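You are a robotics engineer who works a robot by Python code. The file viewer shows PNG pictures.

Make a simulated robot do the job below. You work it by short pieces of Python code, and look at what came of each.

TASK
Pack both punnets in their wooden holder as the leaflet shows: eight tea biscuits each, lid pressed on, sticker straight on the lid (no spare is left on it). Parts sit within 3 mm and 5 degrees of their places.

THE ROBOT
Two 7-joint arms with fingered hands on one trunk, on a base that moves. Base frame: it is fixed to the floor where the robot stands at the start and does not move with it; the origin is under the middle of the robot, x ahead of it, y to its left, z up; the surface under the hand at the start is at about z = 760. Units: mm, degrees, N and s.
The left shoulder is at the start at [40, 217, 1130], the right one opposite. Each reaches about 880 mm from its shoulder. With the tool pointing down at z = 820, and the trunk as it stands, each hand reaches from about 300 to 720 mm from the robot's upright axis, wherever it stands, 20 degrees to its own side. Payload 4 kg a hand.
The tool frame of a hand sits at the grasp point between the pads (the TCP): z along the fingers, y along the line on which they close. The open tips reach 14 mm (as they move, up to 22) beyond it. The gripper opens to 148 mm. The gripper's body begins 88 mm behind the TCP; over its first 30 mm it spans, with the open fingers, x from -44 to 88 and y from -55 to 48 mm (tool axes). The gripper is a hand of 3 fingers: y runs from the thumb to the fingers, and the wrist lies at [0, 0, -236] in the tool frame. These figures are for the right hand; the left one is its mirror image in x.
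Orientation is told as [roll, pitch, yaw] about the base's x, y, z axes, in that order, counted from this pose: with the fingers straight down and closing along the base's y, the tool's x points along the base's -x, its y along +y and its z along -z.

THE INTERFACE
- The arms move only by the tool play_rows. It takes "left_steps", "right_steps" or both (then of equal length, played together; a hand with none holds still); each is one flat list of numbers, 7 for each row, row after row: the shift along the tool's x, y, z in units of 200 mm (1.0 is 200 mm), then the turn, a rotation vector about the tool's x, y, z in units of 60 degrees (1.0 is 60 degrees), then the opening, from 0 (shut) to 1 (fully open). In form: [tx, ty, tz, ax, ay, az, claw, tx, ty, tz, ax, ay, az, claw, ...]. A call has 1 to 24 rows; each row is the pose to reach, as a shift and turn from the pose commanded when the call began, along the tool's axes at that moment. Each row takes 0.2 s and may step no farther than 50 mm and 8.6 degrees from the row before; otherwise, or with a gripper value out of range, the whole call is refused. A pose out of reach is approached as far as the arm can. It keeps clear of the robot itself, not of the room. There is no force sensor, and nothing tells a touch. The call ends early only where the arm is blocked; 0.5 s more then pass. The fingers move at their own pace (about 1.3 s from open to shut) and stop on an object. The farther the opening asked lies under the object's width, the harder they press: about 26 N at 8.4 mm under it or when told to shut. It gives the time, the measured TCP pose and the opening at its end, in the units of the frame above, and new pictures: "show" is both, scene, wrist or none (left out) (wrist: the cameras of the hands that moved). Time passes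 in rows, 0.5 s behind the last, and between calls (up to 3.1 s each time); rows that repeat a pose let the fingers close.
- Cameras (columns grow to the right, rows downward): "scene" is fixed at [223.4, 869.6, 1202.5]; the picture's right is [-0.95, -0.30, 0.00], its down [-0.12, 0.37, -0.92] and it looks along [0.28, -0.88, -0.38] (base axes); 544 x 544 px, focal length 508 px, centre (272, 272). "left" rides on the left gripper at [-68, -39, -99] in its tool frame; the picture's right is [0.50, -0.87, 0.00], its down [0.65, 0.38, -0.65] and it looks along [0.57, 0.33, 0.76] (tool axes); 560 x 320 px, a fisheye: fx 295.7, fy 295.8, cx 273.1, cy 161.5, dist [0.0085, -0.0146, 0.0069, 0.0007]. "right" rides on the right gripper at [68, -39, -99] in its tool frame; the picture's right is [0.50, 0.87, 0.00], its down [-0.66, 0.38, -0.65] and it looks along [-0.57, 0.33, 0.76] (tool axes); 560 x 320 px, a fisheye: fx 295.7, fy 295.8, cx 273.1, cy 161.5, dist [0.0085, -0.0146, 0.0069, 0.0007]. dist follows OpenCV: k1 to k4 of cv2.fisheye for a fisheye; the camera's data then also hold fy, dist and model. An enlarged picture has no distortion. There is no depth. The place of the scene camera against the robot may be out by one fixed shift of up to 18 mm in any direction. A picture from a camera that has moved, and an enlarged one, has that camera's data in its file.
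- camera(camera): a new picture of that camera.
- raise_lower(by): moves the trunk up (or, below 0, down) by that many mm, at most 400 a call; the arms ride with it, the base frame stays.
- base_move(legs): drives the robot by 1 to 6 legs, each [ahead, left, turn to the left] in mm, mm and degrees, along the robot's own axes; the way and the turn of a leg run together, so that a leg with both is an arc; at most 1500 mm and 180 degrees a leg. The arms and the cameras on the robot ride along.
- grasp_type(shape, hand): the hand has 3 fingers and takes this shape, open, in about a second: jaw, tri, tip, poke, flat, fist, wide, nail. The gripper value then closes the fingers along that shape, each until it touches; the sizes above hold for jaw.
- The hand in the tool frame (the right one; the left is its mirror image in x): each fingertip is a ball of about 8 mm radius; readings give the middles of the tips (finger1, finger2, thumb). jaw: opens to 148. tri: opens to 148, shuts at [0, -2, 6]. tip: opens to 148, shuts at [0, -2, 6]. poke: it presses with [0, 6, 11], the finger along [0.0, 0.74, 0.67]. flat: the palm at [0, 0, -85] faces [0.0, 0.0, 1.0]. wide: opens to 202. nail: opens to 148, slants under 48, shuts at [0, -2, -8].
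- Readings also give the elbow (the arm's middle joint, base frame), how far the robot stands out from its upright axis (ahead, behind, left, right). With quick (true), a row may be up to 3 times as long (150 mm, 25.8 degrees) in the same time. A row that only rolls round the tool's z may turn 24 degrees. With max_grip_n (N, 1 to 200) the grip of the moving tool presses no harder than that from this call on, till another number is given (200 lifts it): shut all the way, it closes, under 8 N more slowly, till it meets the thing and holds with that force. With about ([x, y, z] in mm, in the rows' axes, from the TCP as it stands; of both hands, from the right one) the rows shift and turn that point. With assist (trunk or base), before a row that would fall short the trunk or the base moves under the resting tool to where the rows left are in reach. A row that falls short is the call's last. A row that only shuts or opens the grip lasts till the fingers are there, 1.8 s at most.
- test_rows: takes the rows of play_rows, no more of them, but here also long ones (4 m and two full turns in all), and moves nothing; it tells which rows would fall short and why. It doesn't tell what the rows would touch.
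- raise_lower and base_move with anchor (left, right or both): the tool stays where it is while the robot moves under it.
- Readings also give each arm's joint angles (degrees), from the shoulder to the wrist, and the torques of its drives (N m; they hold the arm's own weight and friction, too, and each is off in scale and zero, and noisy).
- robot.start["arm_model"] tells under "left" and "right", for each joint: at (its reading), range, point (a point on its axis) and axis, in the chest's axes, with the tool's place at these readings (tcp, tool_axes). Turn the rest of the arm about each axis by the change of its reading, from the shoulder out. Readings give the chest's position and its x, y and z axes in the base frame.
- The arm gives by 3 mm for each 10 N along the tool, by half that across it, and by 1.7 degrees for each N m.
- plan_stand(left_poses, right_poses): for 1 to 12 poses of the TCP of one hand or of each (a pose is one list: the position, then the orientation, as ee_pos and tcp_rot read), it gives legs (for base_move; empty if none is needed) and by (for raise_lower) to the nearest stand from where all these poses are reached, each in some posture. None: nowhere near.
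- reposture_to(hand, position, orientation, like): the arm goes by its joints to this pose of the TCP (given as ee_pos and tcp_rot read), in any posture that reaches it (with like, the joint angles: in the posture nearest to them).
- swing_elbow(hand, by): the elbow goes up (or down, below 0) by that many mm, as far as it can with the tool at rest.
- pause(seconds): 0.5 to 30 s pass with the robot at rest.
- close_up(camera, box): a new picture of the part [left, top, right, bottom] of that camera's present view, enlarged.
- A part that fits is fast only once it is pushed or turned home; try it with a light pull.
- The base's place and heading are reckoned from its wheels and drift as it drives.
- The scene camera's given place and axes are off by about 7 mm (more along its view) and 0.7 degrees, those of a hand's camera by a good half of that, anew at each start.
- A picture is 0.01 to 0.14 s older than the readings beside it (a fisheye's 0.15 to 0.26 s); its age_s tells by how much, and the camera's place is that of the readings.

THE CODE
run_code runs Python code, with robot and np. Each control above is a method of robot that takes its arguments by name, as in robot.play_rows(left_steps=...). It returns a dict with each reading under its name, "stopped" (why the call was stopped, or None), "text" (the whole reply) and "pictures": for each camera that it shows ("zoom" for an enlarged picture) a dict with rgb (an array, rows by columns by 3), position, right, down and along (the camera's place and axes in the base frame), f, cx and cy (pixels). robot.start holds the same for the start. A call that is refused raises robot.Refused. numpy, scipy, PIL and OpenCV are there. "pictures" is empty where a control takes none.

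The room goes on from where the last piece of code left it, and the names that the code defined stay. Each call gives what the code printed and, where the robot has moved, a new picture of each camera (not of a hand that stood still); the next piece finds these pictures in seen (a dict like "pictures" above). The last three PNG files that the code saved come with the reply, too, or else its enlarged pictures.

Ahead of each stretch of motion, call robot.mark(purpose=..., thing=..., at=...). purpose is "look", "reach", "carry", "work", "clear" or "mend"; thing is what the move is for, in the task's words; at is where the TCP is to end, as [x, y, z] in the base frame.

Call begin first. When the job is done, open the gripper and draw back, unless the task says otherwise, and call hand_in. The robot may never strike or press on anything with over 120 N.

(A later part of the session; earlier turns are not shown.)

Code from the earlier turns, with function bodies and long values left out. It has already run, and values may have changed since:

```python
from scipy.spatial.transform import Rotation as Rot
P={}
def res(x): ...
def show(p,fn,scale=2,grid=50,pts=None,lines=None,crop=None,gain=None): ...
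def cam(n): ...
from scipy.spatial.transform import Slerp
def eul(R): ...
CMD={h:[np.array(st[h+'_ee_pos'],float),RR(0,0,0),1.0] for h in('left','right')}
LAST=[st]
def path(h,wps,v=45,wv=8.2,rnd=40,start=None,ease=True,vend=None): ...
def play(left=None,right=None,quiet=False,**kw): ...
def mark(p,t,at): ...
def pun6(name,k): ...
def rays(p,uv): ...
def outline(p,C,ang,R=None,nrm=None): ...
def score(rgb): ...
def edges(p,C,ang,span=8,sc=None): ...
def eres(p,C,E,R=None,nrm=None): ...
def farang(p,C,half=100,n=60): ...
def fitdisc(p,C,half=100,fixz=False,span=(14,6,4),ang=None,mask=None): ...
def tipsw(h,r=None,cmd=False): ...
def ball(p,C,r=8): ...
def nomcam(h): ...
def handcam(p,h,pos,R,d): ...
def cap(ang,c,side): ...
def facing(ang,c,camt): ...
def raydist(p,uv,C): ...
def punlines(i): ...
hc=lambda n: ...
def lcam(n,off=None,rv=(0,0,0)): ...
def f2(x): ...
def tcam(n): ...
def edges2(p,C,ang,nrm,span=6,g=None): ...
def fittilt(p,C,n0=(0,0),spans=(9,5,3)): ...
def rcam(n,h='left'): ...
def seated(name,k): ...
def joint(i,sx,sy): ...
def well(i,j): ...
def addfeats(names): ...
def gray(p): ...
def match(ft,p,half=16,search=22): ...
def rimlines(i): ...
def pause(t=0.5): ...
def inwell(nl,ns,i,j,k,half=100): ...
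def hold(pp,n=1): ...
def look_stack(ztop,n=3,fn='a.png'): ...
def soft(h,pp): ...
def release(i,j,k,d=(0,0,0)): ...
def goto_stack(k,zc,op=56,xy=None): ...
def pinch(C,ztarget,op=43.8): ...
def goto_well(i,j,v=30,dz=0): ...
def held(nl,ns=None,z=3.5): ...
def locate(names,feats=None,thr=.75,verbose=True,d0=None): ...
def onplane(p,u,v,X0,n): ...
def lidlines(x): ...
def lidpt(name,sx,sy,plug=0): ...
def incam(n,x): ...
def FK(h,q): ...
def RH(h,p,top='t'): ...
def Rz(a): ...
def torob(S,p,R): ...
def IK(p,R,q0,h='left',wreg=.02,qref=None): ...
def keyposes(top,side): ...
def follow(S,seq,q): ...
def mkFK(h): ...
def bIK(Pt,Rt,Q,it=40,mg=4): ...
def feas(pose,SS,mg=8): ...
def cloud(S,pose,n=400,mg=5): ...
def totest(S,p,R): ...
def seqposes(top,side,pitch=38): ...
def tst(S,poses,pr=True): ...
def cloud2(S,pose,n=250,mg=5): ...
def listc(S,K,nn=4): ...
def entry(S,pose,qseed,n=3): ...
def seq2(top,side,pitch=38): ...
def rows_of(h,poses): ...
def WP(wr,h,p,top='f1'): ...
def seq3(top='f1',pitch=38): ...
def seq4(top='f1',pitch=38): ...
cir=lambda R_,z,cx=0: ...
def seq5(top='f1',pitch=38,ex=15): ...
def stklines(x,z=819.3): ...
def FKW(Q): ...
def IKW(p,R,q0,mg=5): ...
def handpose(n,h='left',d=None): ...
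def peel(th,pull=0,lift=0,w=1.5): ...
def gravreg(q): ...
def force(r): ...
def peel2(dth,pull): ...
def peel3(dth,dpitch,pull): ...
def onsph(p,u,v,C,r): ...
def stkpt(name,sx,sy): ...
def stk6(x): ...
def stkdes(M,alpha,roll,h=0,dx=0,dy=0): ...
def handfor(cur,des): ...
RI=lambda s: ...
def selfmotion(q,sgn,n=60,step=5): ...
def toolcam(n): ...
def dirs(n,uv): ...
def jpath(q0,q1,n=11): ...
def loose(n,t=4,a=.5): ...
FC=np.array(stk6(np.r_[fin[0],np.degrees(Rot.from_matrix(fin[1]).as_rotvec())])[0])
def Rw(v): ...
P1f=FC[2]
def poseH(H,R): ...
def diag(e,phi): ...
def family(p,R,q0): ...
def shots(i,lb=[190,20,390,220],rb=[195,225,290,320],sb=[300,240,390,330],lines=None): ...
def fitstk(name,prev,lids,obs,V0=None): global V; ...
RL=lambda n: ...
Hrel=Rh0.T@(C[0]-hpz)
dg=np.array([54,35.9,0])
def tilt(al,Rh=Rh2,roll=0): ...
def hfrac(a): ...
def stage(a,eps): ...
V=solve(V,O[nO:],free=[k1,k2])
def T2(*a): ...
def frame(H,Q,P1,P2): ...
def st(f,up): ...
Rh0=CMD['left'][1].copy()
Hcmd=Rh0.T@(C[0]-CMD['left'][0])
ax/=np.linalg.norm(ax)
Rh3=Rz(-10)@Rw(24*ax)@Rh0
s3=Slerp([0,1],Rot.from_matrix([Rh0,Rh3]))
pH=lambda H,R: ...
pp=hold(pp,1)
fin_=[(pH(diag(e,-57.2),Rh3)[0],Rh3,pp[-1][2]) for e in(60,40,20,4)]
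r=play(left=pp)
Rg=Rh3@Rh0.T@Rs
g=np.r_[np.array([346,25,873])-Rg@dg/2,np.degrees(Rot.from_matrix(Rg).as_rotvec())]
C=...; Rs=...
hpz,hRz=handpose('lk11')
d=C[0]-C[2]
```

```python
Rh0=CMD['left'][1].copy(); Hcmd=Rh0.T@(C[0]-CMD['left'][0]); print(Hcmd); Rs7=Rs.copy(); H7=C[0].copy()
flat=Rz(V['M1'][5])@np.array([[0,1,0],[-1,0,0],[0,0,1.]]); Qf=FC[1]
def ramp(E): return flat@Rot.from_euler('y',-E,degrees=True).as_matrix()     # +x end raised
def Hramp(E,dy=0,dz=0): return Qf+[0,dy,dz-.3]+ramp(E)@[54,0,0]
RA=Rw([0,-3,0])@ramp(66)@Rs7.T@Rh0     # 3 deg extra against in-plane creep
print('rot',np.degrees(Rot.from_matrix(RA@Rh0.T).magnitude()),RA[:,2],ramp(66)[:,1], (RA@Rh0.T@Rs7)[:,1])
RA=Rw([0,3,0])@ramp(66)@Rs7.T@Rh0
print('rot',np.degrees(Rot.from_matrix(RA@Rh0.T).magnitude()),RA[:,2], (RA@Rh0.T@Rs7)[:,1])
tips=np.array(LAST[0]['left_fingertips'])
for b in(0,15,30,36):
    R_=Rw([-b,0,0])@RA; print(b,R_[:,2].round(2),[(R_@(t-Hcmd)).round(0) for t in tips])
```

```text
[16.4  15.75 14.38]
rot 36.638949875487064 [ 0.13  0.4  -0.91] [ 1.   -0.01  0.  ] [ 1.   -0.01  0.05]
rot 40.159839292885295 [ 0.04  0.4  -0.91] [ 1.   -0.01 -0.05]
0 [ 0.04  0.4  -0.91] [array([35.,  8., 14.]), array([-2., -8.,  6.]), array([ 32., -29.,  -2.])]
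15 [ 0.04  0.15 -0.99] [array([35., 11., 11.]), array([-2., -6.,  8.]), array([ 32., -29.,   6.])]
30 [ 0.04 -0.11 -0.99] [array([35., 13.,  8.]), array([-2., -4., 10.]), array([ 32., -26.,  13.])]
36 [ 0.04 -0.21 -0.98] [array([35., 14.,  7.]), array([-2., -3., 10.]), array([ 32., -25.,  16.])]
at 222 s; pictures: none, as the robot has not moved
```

```python
RA=Rw([0,2,0])@ramp(66)@Rs7.T@Rh0; sA=Slerp([0,1],Rot.from_matrix([Rh0,RA])); w=CMD['left'][2]
pp=[]
for f,H in zip([.06,.2,.36,.53,.7,.85,.96,1],[(347,23.8,872),(351,25,872),(356,26.5,871),(361.5,28,870),(367,29.5,868),(371.5,30.5,865.5),(374,30.5,863),(374.8,29,860)]):
    R_=sA(f).as_matrix(); pp.append((np.array(H)-R_@Hcmd,R_,w))
for E,dy,b in[(75,5,0),(68,4.5,0),(60,4,1),(52,3.5,4),(44,3,8),(36,2.3,12),(30,1.8,15),(27,1.5,16),(27,1.5,16),(27,1.5,16)]:
    R_=Rw([-b,0,0])@RA; pp.append((Hramp(E,dy)-R_@Hcmd,R_,w)); print(Hramp(E,dy).round(1))
r=robot.test_rows(left_steps=rows_of('left',pp)); print(r['text']); assert 'every row' in r['text']
mark('carry','sticker 1 onto the first lid',pp[-1][0])
r=play(left=pp)
shots(12,lb=[150,20,410,280])
```

```text
[374.9  26.2 857.1]
[374.8  19.5 855. ]
[374.7  12.2 851.7]
[374.6   5.5 847.5]
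[374.5  -0.6 842.4]
[374.5  -6.2 836.6]
[374.4  -9.8 831.9]
[374.4 -11.4 829.4]
[374.4 -11.4 829.4]
[374.4 -11.4 829.4]
every row is in reach
left fingertips at the last pose, as now bent (base frame): [[408.0, -1.0, 841.0], [372.0, -18.0, 838.0], [406.0, -40.0, 836.0]]
left t 225.5 pos [394.2, -19.6, 843.4] err [-1.18  0.5  -0.44] rot [5.8, -6.4, 26.3] w 31.4 tips [[-20.8, 11.1, 6.1], [19.8, 11.8, 5.0], [0.0, -23.1, 5.4]] q [90.5, 19.3, -100.7, 104.2, -123.5, 106.4, 32.0] elb [526.9, 184.1, 1124.5]
at 226 s; pictures: scene, left, a.png, b.png, c.png
```

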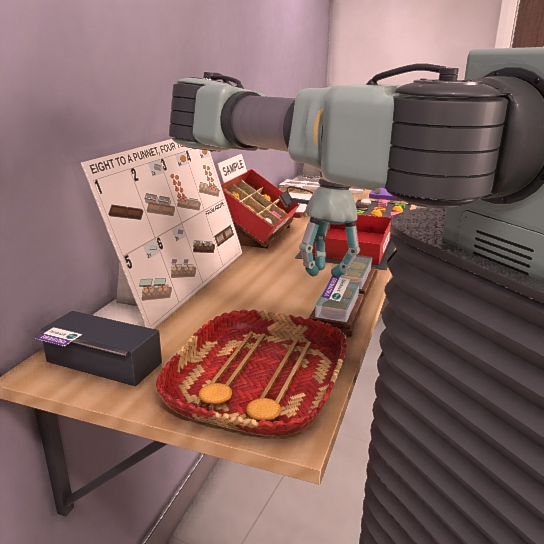

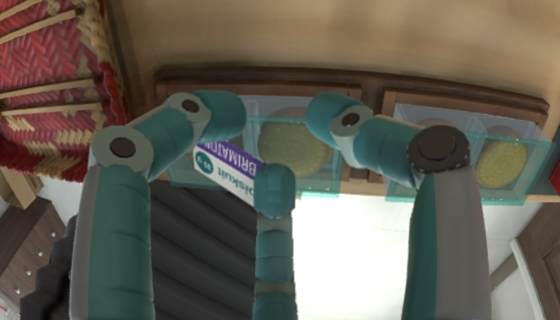

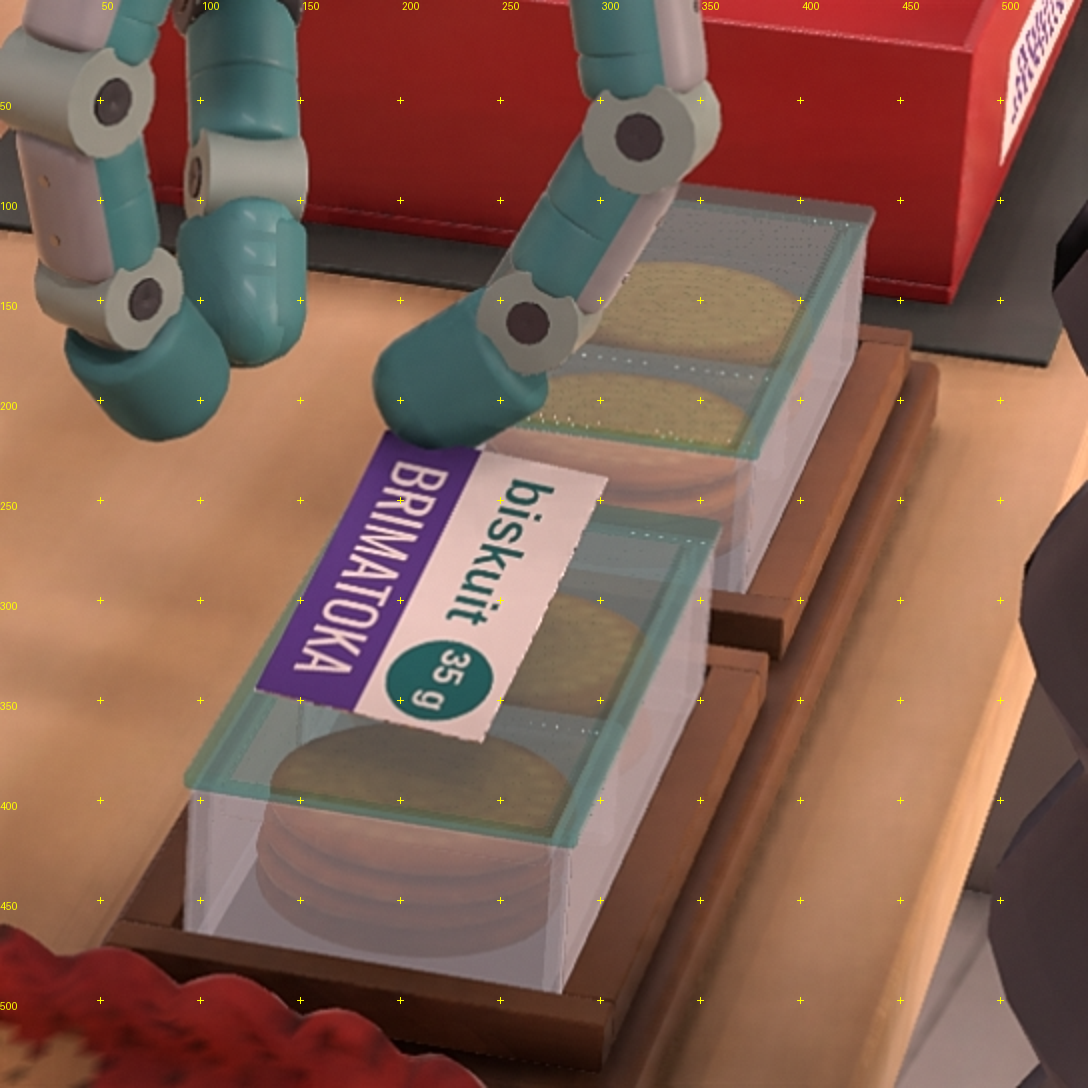

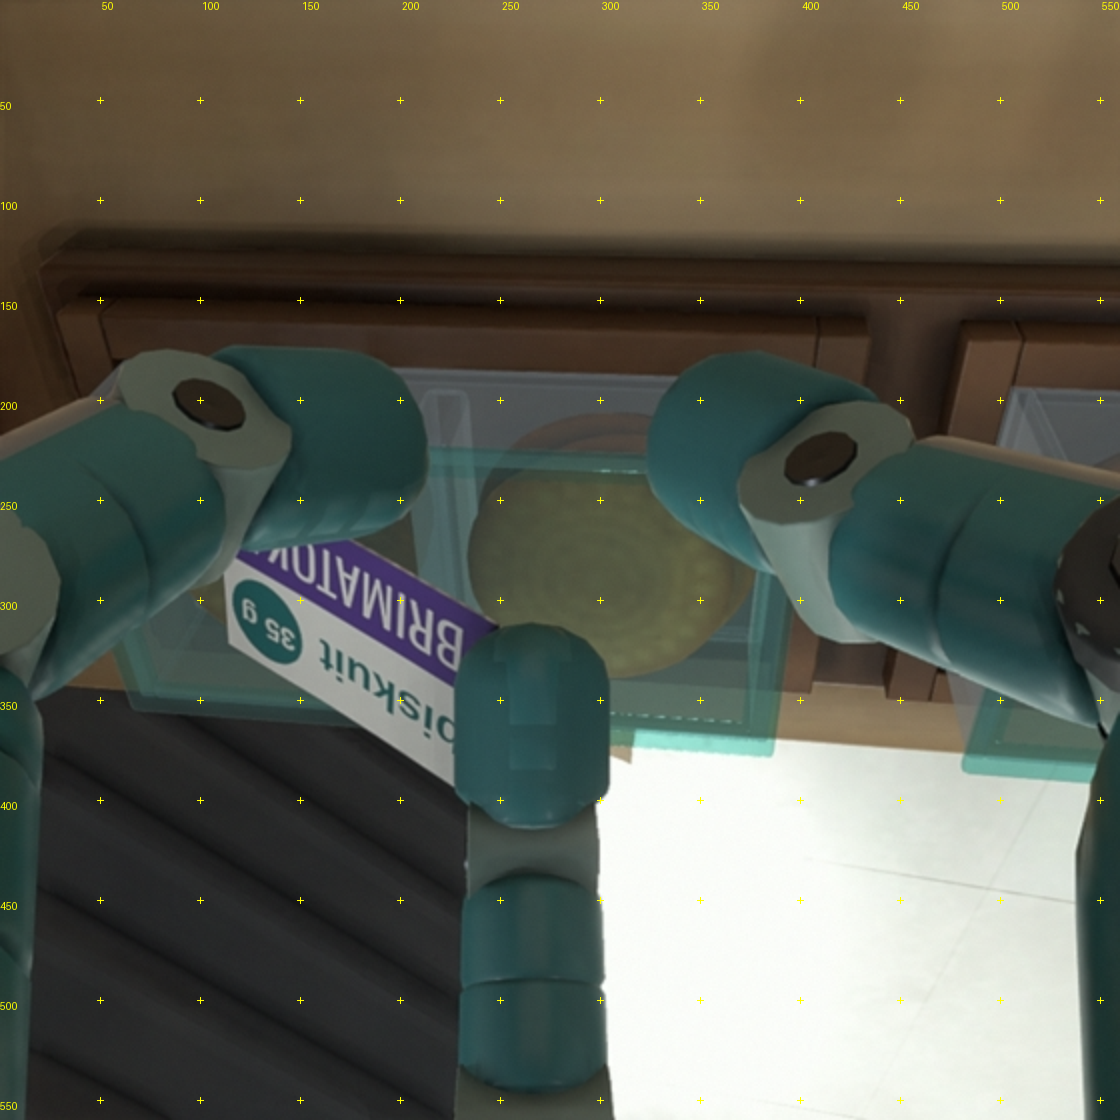

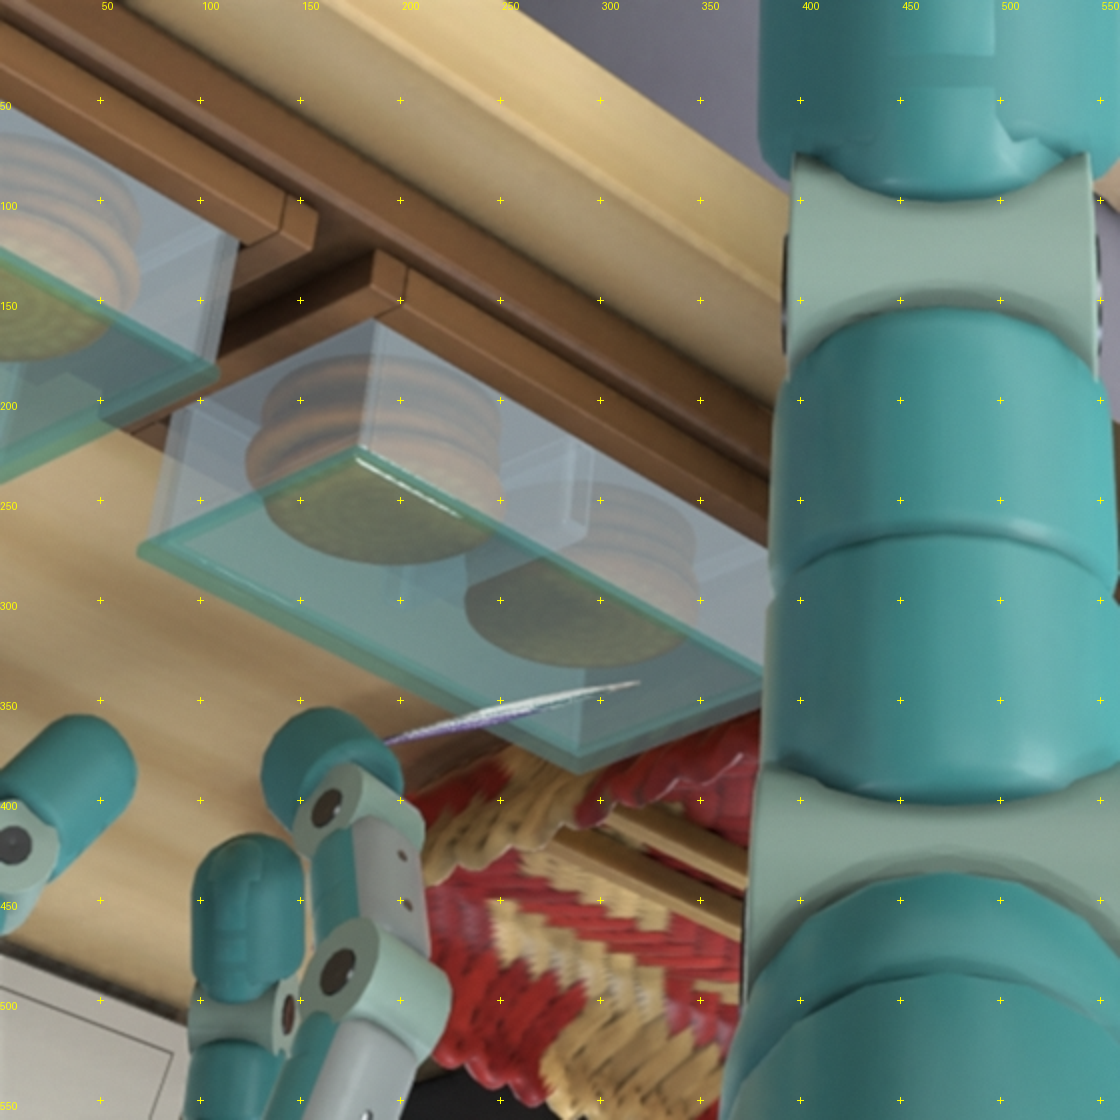

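```python
V['n_'+P['rk12']['shot']]=V['n_'+P['rk9']['shot']].copy()
g=np.r_[Hramp(27)-ramp(27)@dg/2,np.degrees(Rot.from_matrix(ramp(27)).as_rotvec())]
C,Rs=fitstk('H8','H7',[('rk12','M1',1,-1,137,551),('rk12','M1',-1,-1,357,454),('rk12','M2',-1,1,221,375),('rk12','M1',1,1,578,772),('lk12','M1',-1,1,132,712),('lk12','M1',-1,-1,773,756),('lk12','M2',-1,1,962,773)],
 [('sk12',1,1,386,429,3),('sk12',-1,1,254,689,1),('sk12',-1,-1,483,741,1),('sk12',1,-1,608,479,1),('rk12',-1,-1,640,683,1),('lk12',-1,-1,229,644,1)],V0=g)
hpz,hRz=handpose('lk12'); print('true hand',hpz,eul(hRz),'bias',hpz-CMD['left'][0]); print('corners in tool', ((C-hpz)@hRz).round(1)); print(FC.round(1))
show(cam('sk12'),'a.png',scale=2,grid=0,lines=lidlines(V['M1'])[:1]+stk6(V['H8'])+[FC])
show(cam('lk12'),'b.png',scale=2,grid=0,lines=lidlines(V['M1'])[:1]+stk6(V['H8'])+[FC])
```

```text
cost 3.2264929984086654 13
n_tr225.5 [ 1.61  2.06  2.1   0.05  0.05 -0.15] +- [2.12 1.74 2.7  0.18 0.22 0.2 ]
n_tl225.5 [-4.89  0.63  1.83  0.03 -0.02  0.13] +- [1.09 0.99 0.71 0.29 0.28 0.17]
H8 [360.82  16.9  817.49 -22.14 -19.32 -97.94] +- [0.19 0.46 0.32 0.82 0.97 0.55]
[[374.3 -10.1 829.4]
 [382.7  37.8 805.9]
 [347.3  43.9 805.6]
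 [338.9  -4.  829.1]]
[[-0.15  0.99  0.07]
 [-0.89 -0.17  0.43]
 [ 0.44  0.01  0.9 ]]
edge heading -99.94384187000757 normal heading 81.19149936686769 alpha 25.852471223671387
true hand [392.12 -16.52 843.11] [ 6.07 -6.6  26.18] bias [-3.26  3.59 -0.73]
corners in tool [[ 14.6  12.3  13.5]
 [-11.1  48.5  44.2]
 [ 17.8  69.8  43.3]
 [ 43.5  33.5  12.7]
 [ 14.6  12.3  13.5]]
[[374.3 -18.8 805.2]
 [375.1  35.2 805.2]
 [339.2  35.7 805.2]
 [338.4 -18.3 805.2]
 [374.3 -18.8 805.2]]
at 226 s; pictures: a.png, b.png
```

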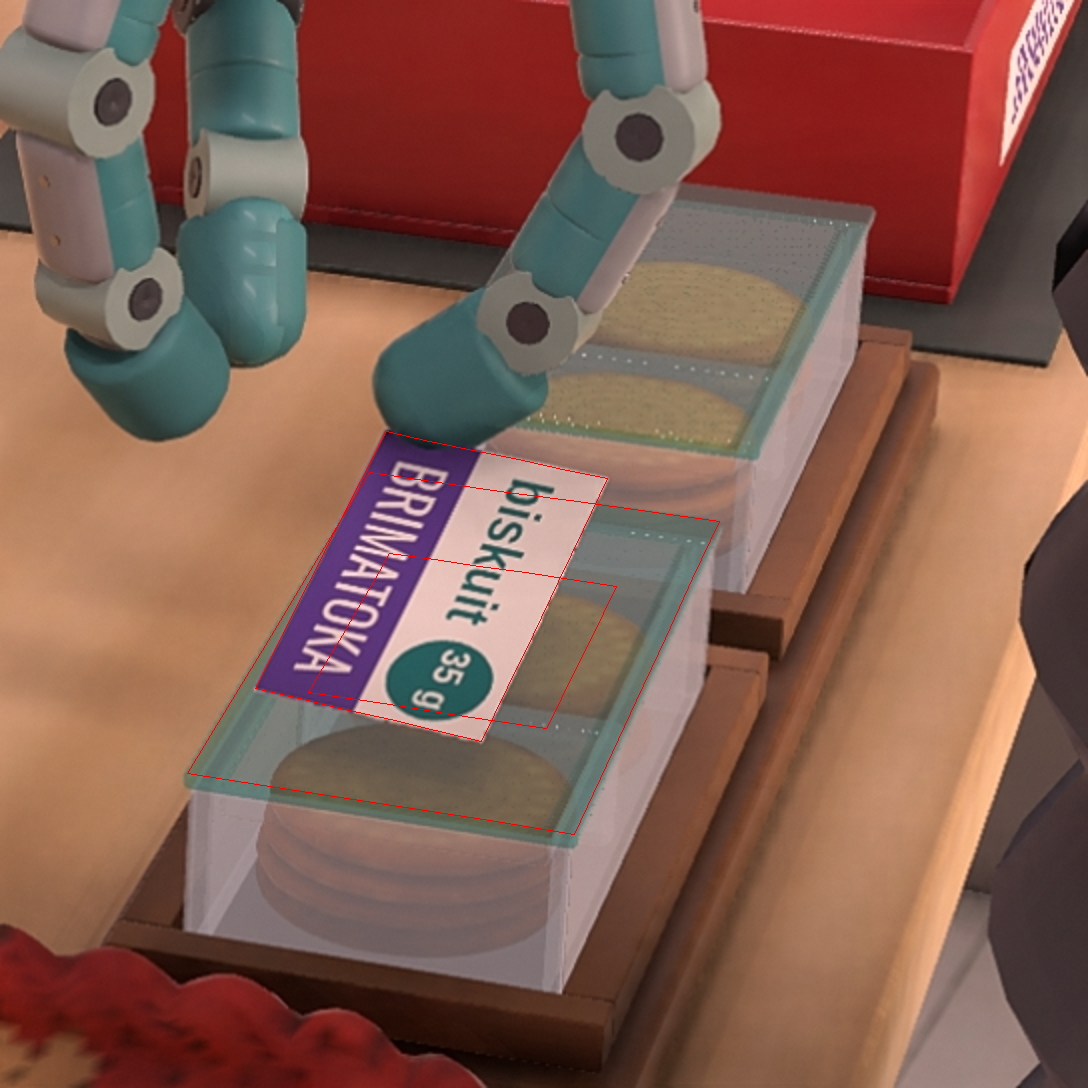

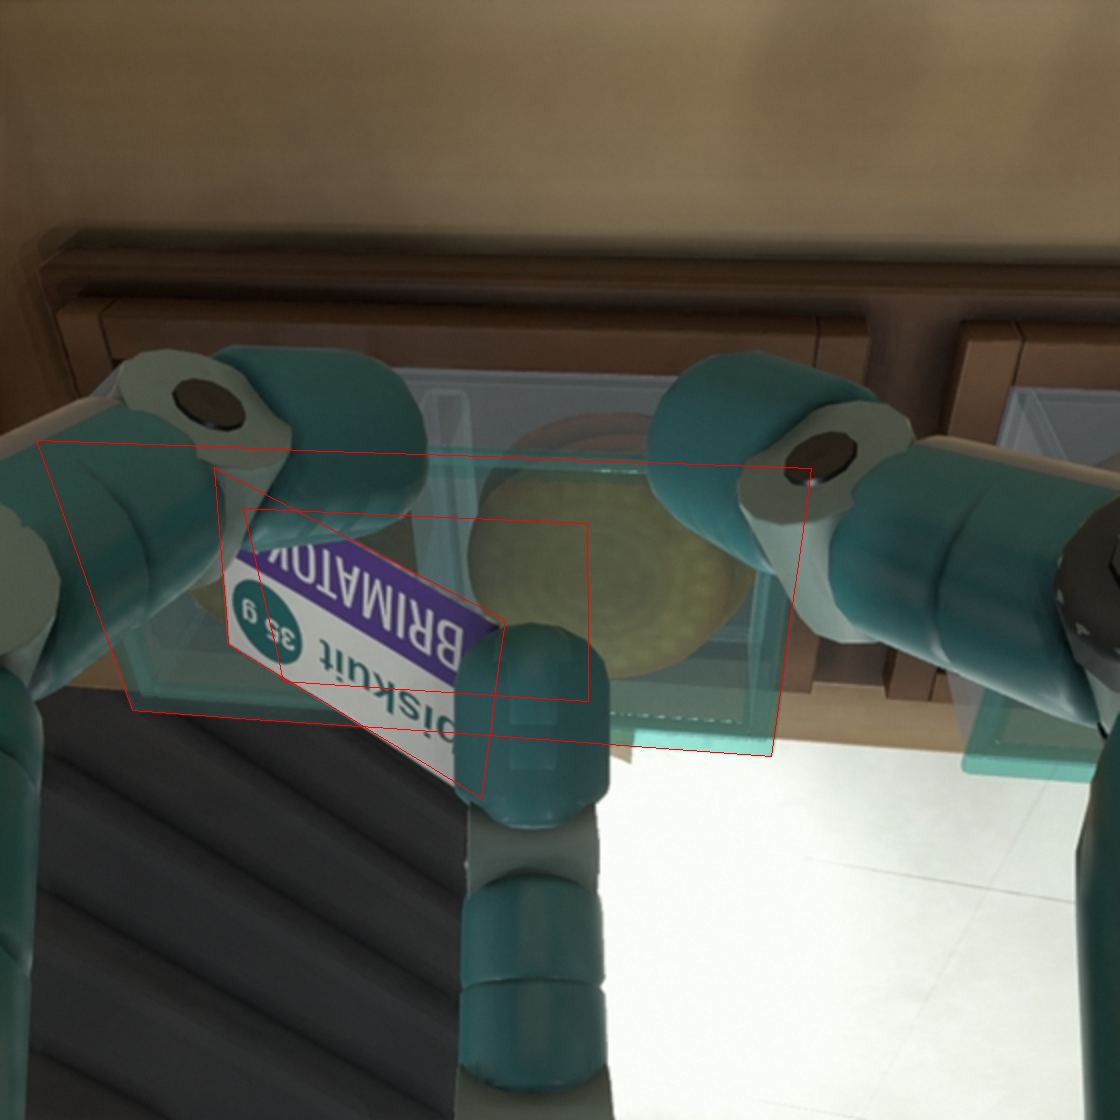

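```python
Rh0=CMD['left'][1].copy(); Hcmd=Rh0.T@(C[0]-CMD['left'][0]); H8=C[0].copy(); print(Hcmd)
Hd=Hramp(17,0,.5); pp=[]
for f in[.08,.24,.42,.6,.78,.93,1,1,1]:
    R_=Rz(10*f)@Rh0; pp.append((H8+(Hd-H8)*f-R_@Hcmd,R_,w))
mark('carry','sticker 1 onto the first lid',pp[-1][0])
r=play(left=pp)
shots(13,lb=[150,20,410,280])
```

```text
[15.88 16.97 14.58]
left t 227.6 pos [396.1, -22.8, 835.4] err [-0.73 -0.14 -0.23] rot [5.6, -6.4, 36.5] w 31.4 tips [[-20.8, 11.1, 6.1], [19.8, 11.8, 5.0], [0.0, -23.1, 5.4]] q [88.4, 19.5, -99.3, 102.4, -124.3, 106.9, 40.1] elb [532.8, 184.4, 1114.1]
at 228 s; pictures: scene, left, a.png, b.png, c.png
```

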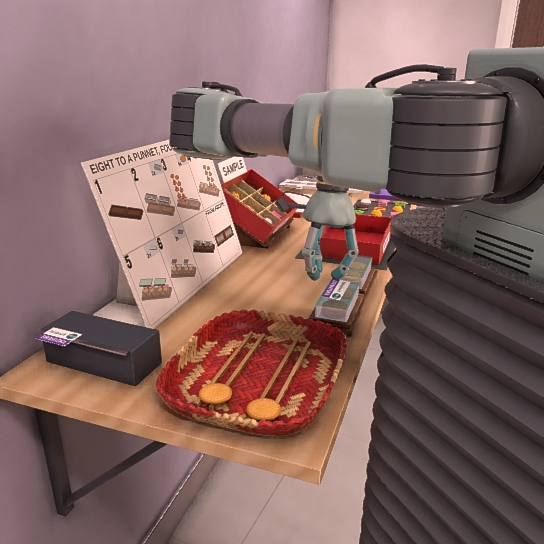

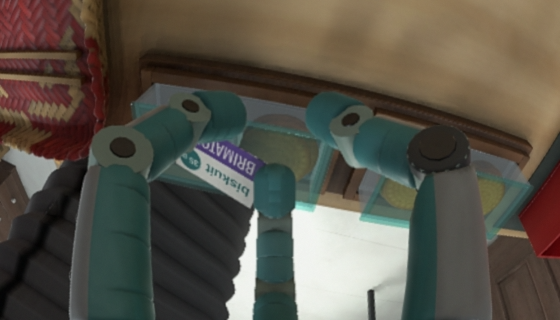

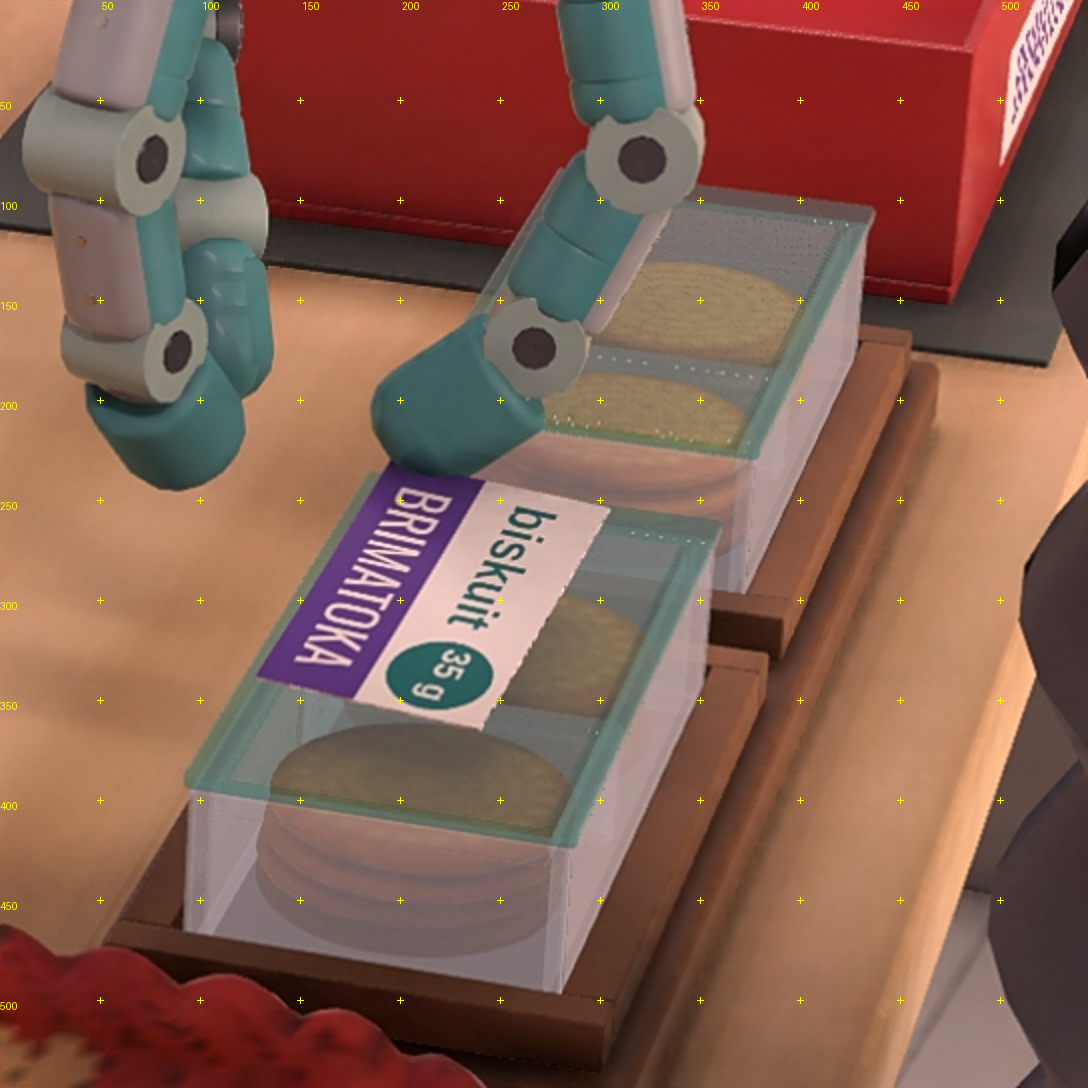

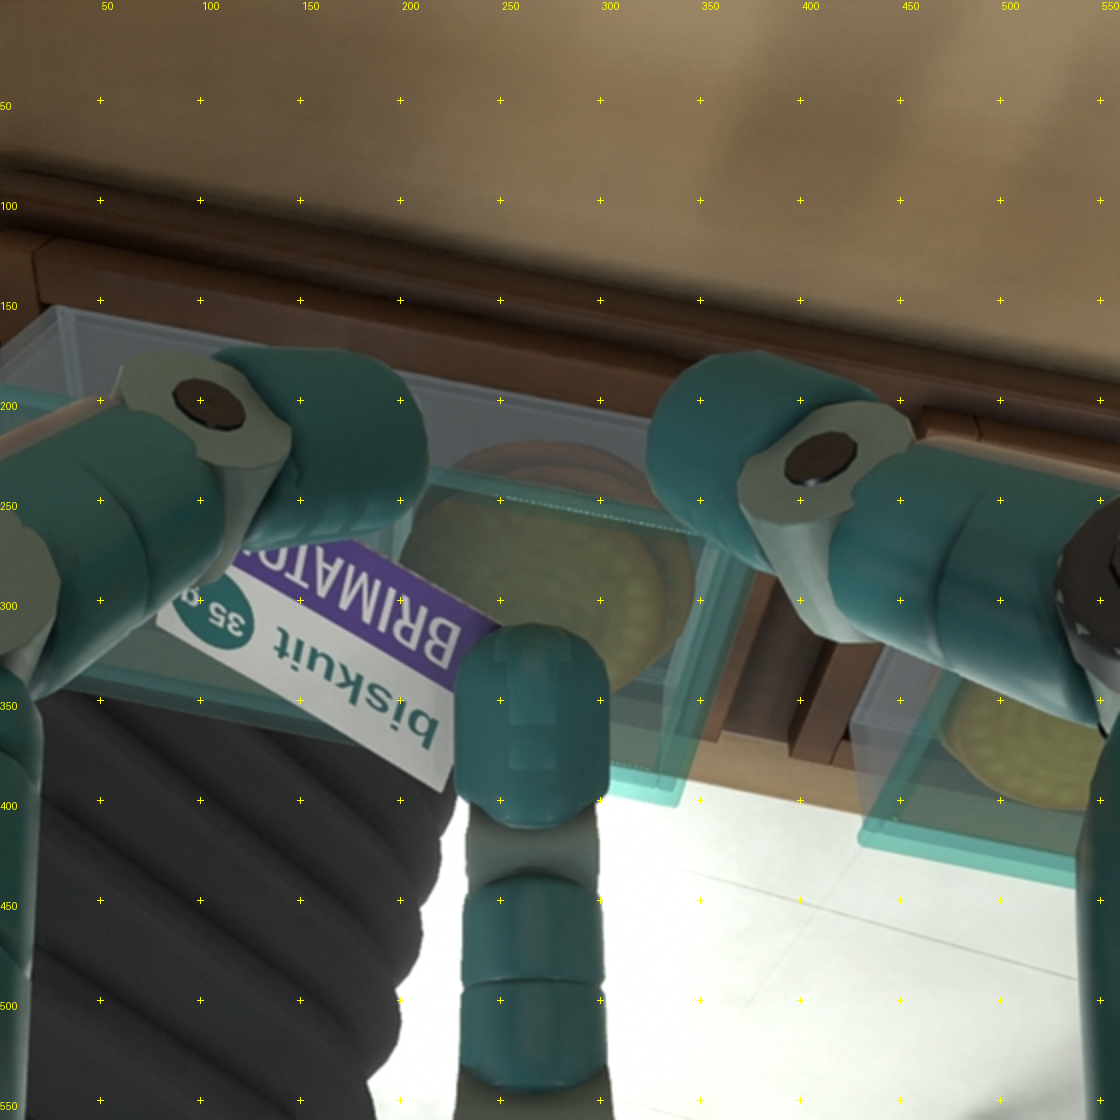

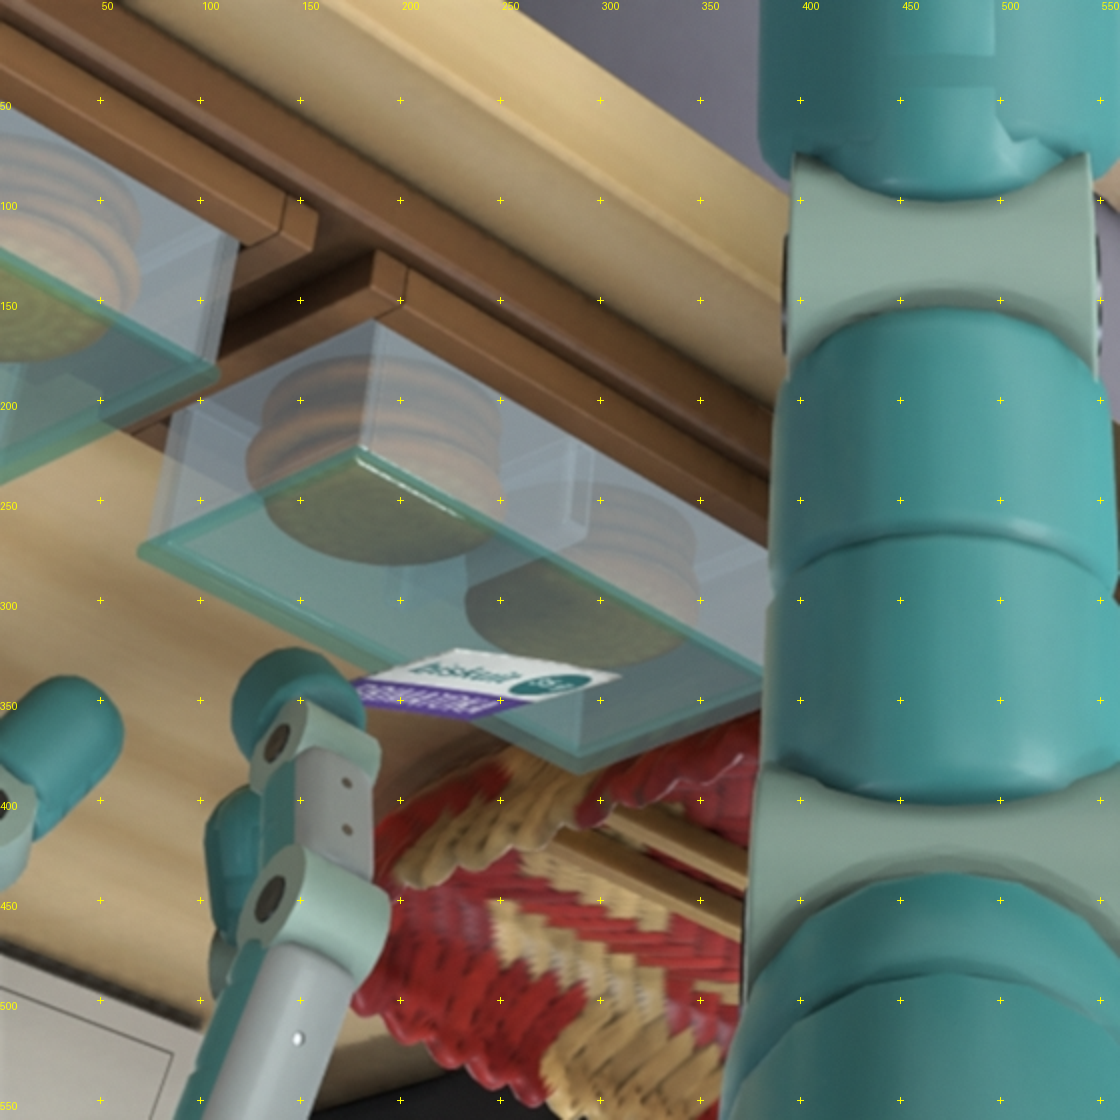

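```python
V['n_'+P['rk13']['shot']]=V['n_'+P['rk9']['shot']].copy()
C,Rs=fitstk('H9','H8',[('rk13','M1',1,-1,137,551),('rk13','M1',-1,-1,357,454),('rk13','M2',-1,1,221,375),('rk13','M1',1,1,578,772),('lk13','M1',-1,-1,677,808),('lk13','M2',-1,1,858,844)],
 [('sk13',1,1,391,460,3),('sk13',-1,1,257,677,1),('sk13',-1,-1,482,729,1),('sk13',1,-1,611,508,1),('rk13',-1,-1,623,677,1),('rk13',1,-1,457,649,1),('rk13',-1,1,472,719,1.5),('lk13',-1,-1,156,622,1),('lk13',1,-1,443,792,1)])
hpz,hRz=handpose('lk13'); print('true hand',hpz,eul(hRz),'bias',hpz-CMD['left'][0]); print('corners in tool', ((C-hpz)@hRz).round(1))
from scipy.optimize import least_squares
def loop(P1,H,P1d,Hd,A,N=16):
    d0=H[:2]-P1[:2]; th0=np.arctan2(d0[1],d0[0]); d1=Hd[:2]-P1d[:2]; th1=np.arctan2(d1[1],d1[0]); L0=np.linalg.norm(d0); L1=np.linalg.norm(d1)
    t=np.linspace(0,1,401)
    def run(x):
        th=th0+(th1-th0)*t+np.radians(A)*np.sin(2*np.pi*t); ds=-x[0]*np.sin(2*np.pi*t)+x[1]
        u=np.stack([np.cos(th),np.sin(th)],1); p=P1[:2]+np.cumsum(u*ds[:,None],0)/400
        return p,p+u*(L0+(L1-L0)*t)[:,None],th
    x=least_squares(lambda x:run(x)[0][-1]-P1d[:2],[30,0]).x; p,h,th=run(x)
    wts=np.ones(N); wts[0]=.45; wts[-1]=.3; wts[-2]=.7; idx=np.round(np.cumsum(wts)/wts.sum()*400).astype(int)
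    return [(np.r_[h[i],H[2]+(Hd[2]-H[2])*t[i]],np.degrees(th[i]-th0),p[i]) for i in idx],x
lp,x=loop(C[2],C[0],P1f,Hramp(14,0,.5),26); print(x)
for a in lp: print(a[0].round(1),round(a[1]),a[2].round(1))
```

```text
cost 3.044714259173407 15
n_tr227.6 [ 1.56  1.98  2.12  0.03  0.05 -0.13] +- [2.05 1.7  2.72 0.18 0.21 0.2 ]
n_tl227.6 [-3.64  0.03  1.77 -0.03  0.05 -0.04] +- [0.98 0.93 0.92 0.29 0.28 0.21]
H9 [361.27  11.4  813.66 -14.57 -12.74 -99.15] +- [0.16 0.35 0.22 0.46 0.68 0.34]
[[374.5 -17.1 821.7]
 [383.4  33.7 805.9]
 [348.1  39.9 805.7]
 [339.1 -10.9 821.4]]
[[-0.17  0.98  0.04]
 [-0.94 -0.17  0.29]
 [ 0.29  0.01  0.96]]
edge heading -100.01872624953822 normal heading 81.169001737074 alpha 17.0067742386361
true hand [393.2  -20.04 835.06] [ 5.89 -6.6  36.37] bias [-3.62  2.62 -0.58]
corners in tool [[ 14.8  12.2  13.1]
 [-20.5  45.6  36.6]
 [  4.2  71.7  36.7]
 [ 39.5  38.3  13.1]
 [ 14.8  12.2  13.1]]
[49.51 -0.7 ]
[379.4 -14.4 821.6] 5 [348.   40.1]
[388.4  -6.3 821.3] 16 [347.1  41.2]
[392.8   1.8 821.1] 24 [345.2  43.1]
[392.9   7.1 820.9] 28 [342.6  45.2]
[389.5   8.2 820.7] 27 [340.   47.2]
[383.3   5.4 820.5] 21 [337.8  49.1]
[374.7   0.1 820.2] 12 [336.5  50.4]
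[364.9  -5.6 820. ] 2 [336.3  50.7]
[354.9 -10.8 819.8] -8 [336.7  49.8]
[347.1 -15.  819.6] -16 [337.2  47.5]
[343.6 -18.5 819.4] -19 [337.5  44.5]
[345.3 -21.8 819.1] -18 [337.9  41.1]
[352.2 -23.7 818.9] -12 [338.3  38.2]
[362.6 -22.6 818.7] -3 [338.9  36.3]
[371.1 -19.2 818.5] 5 [339.2  35.7]
[374.3 -17.2 818.5] 9 [339.2  35.7]
at 228 s; pictures: none, as the robot has not moved
```

```python
Rh0=CMD['left'][1].copy(); Hcmd=Rh0.T@(C[0]-CMD['left'][0])
pp=[]
for i,(H,dth,_) in enumerate(lp):
    R_=Rz(.6*dth-5*(i+1)/len(lp))@Rh0; pp.append((H-R_@Hcmd,R_,w))
pp=hold(pp,2)
mark('mend','sticker 1, steering its far end onto its place',pp[-1][0])
r=play(left=pp)
shots(14,lb=[150,20,410,280])
```

```text
left t 231.9 pos [396.9, -22.7, 831.6] err [ 0.17 -0.07 -0.85] rot [5.8, -6.3, 36.3] w 31.4 tips [[-20.8, 11.1, 6.1], [19.8, 11.8, 5.0], [0.0, -23.1, 5.4]] q [87.8, 19.6, -99.2, 102.3, -124.7, 107.2, 39.6] elb [530.6, 186.1, 1108.9]
at 232 s; pictures: scene, left, a.png, b.png, c.png
```

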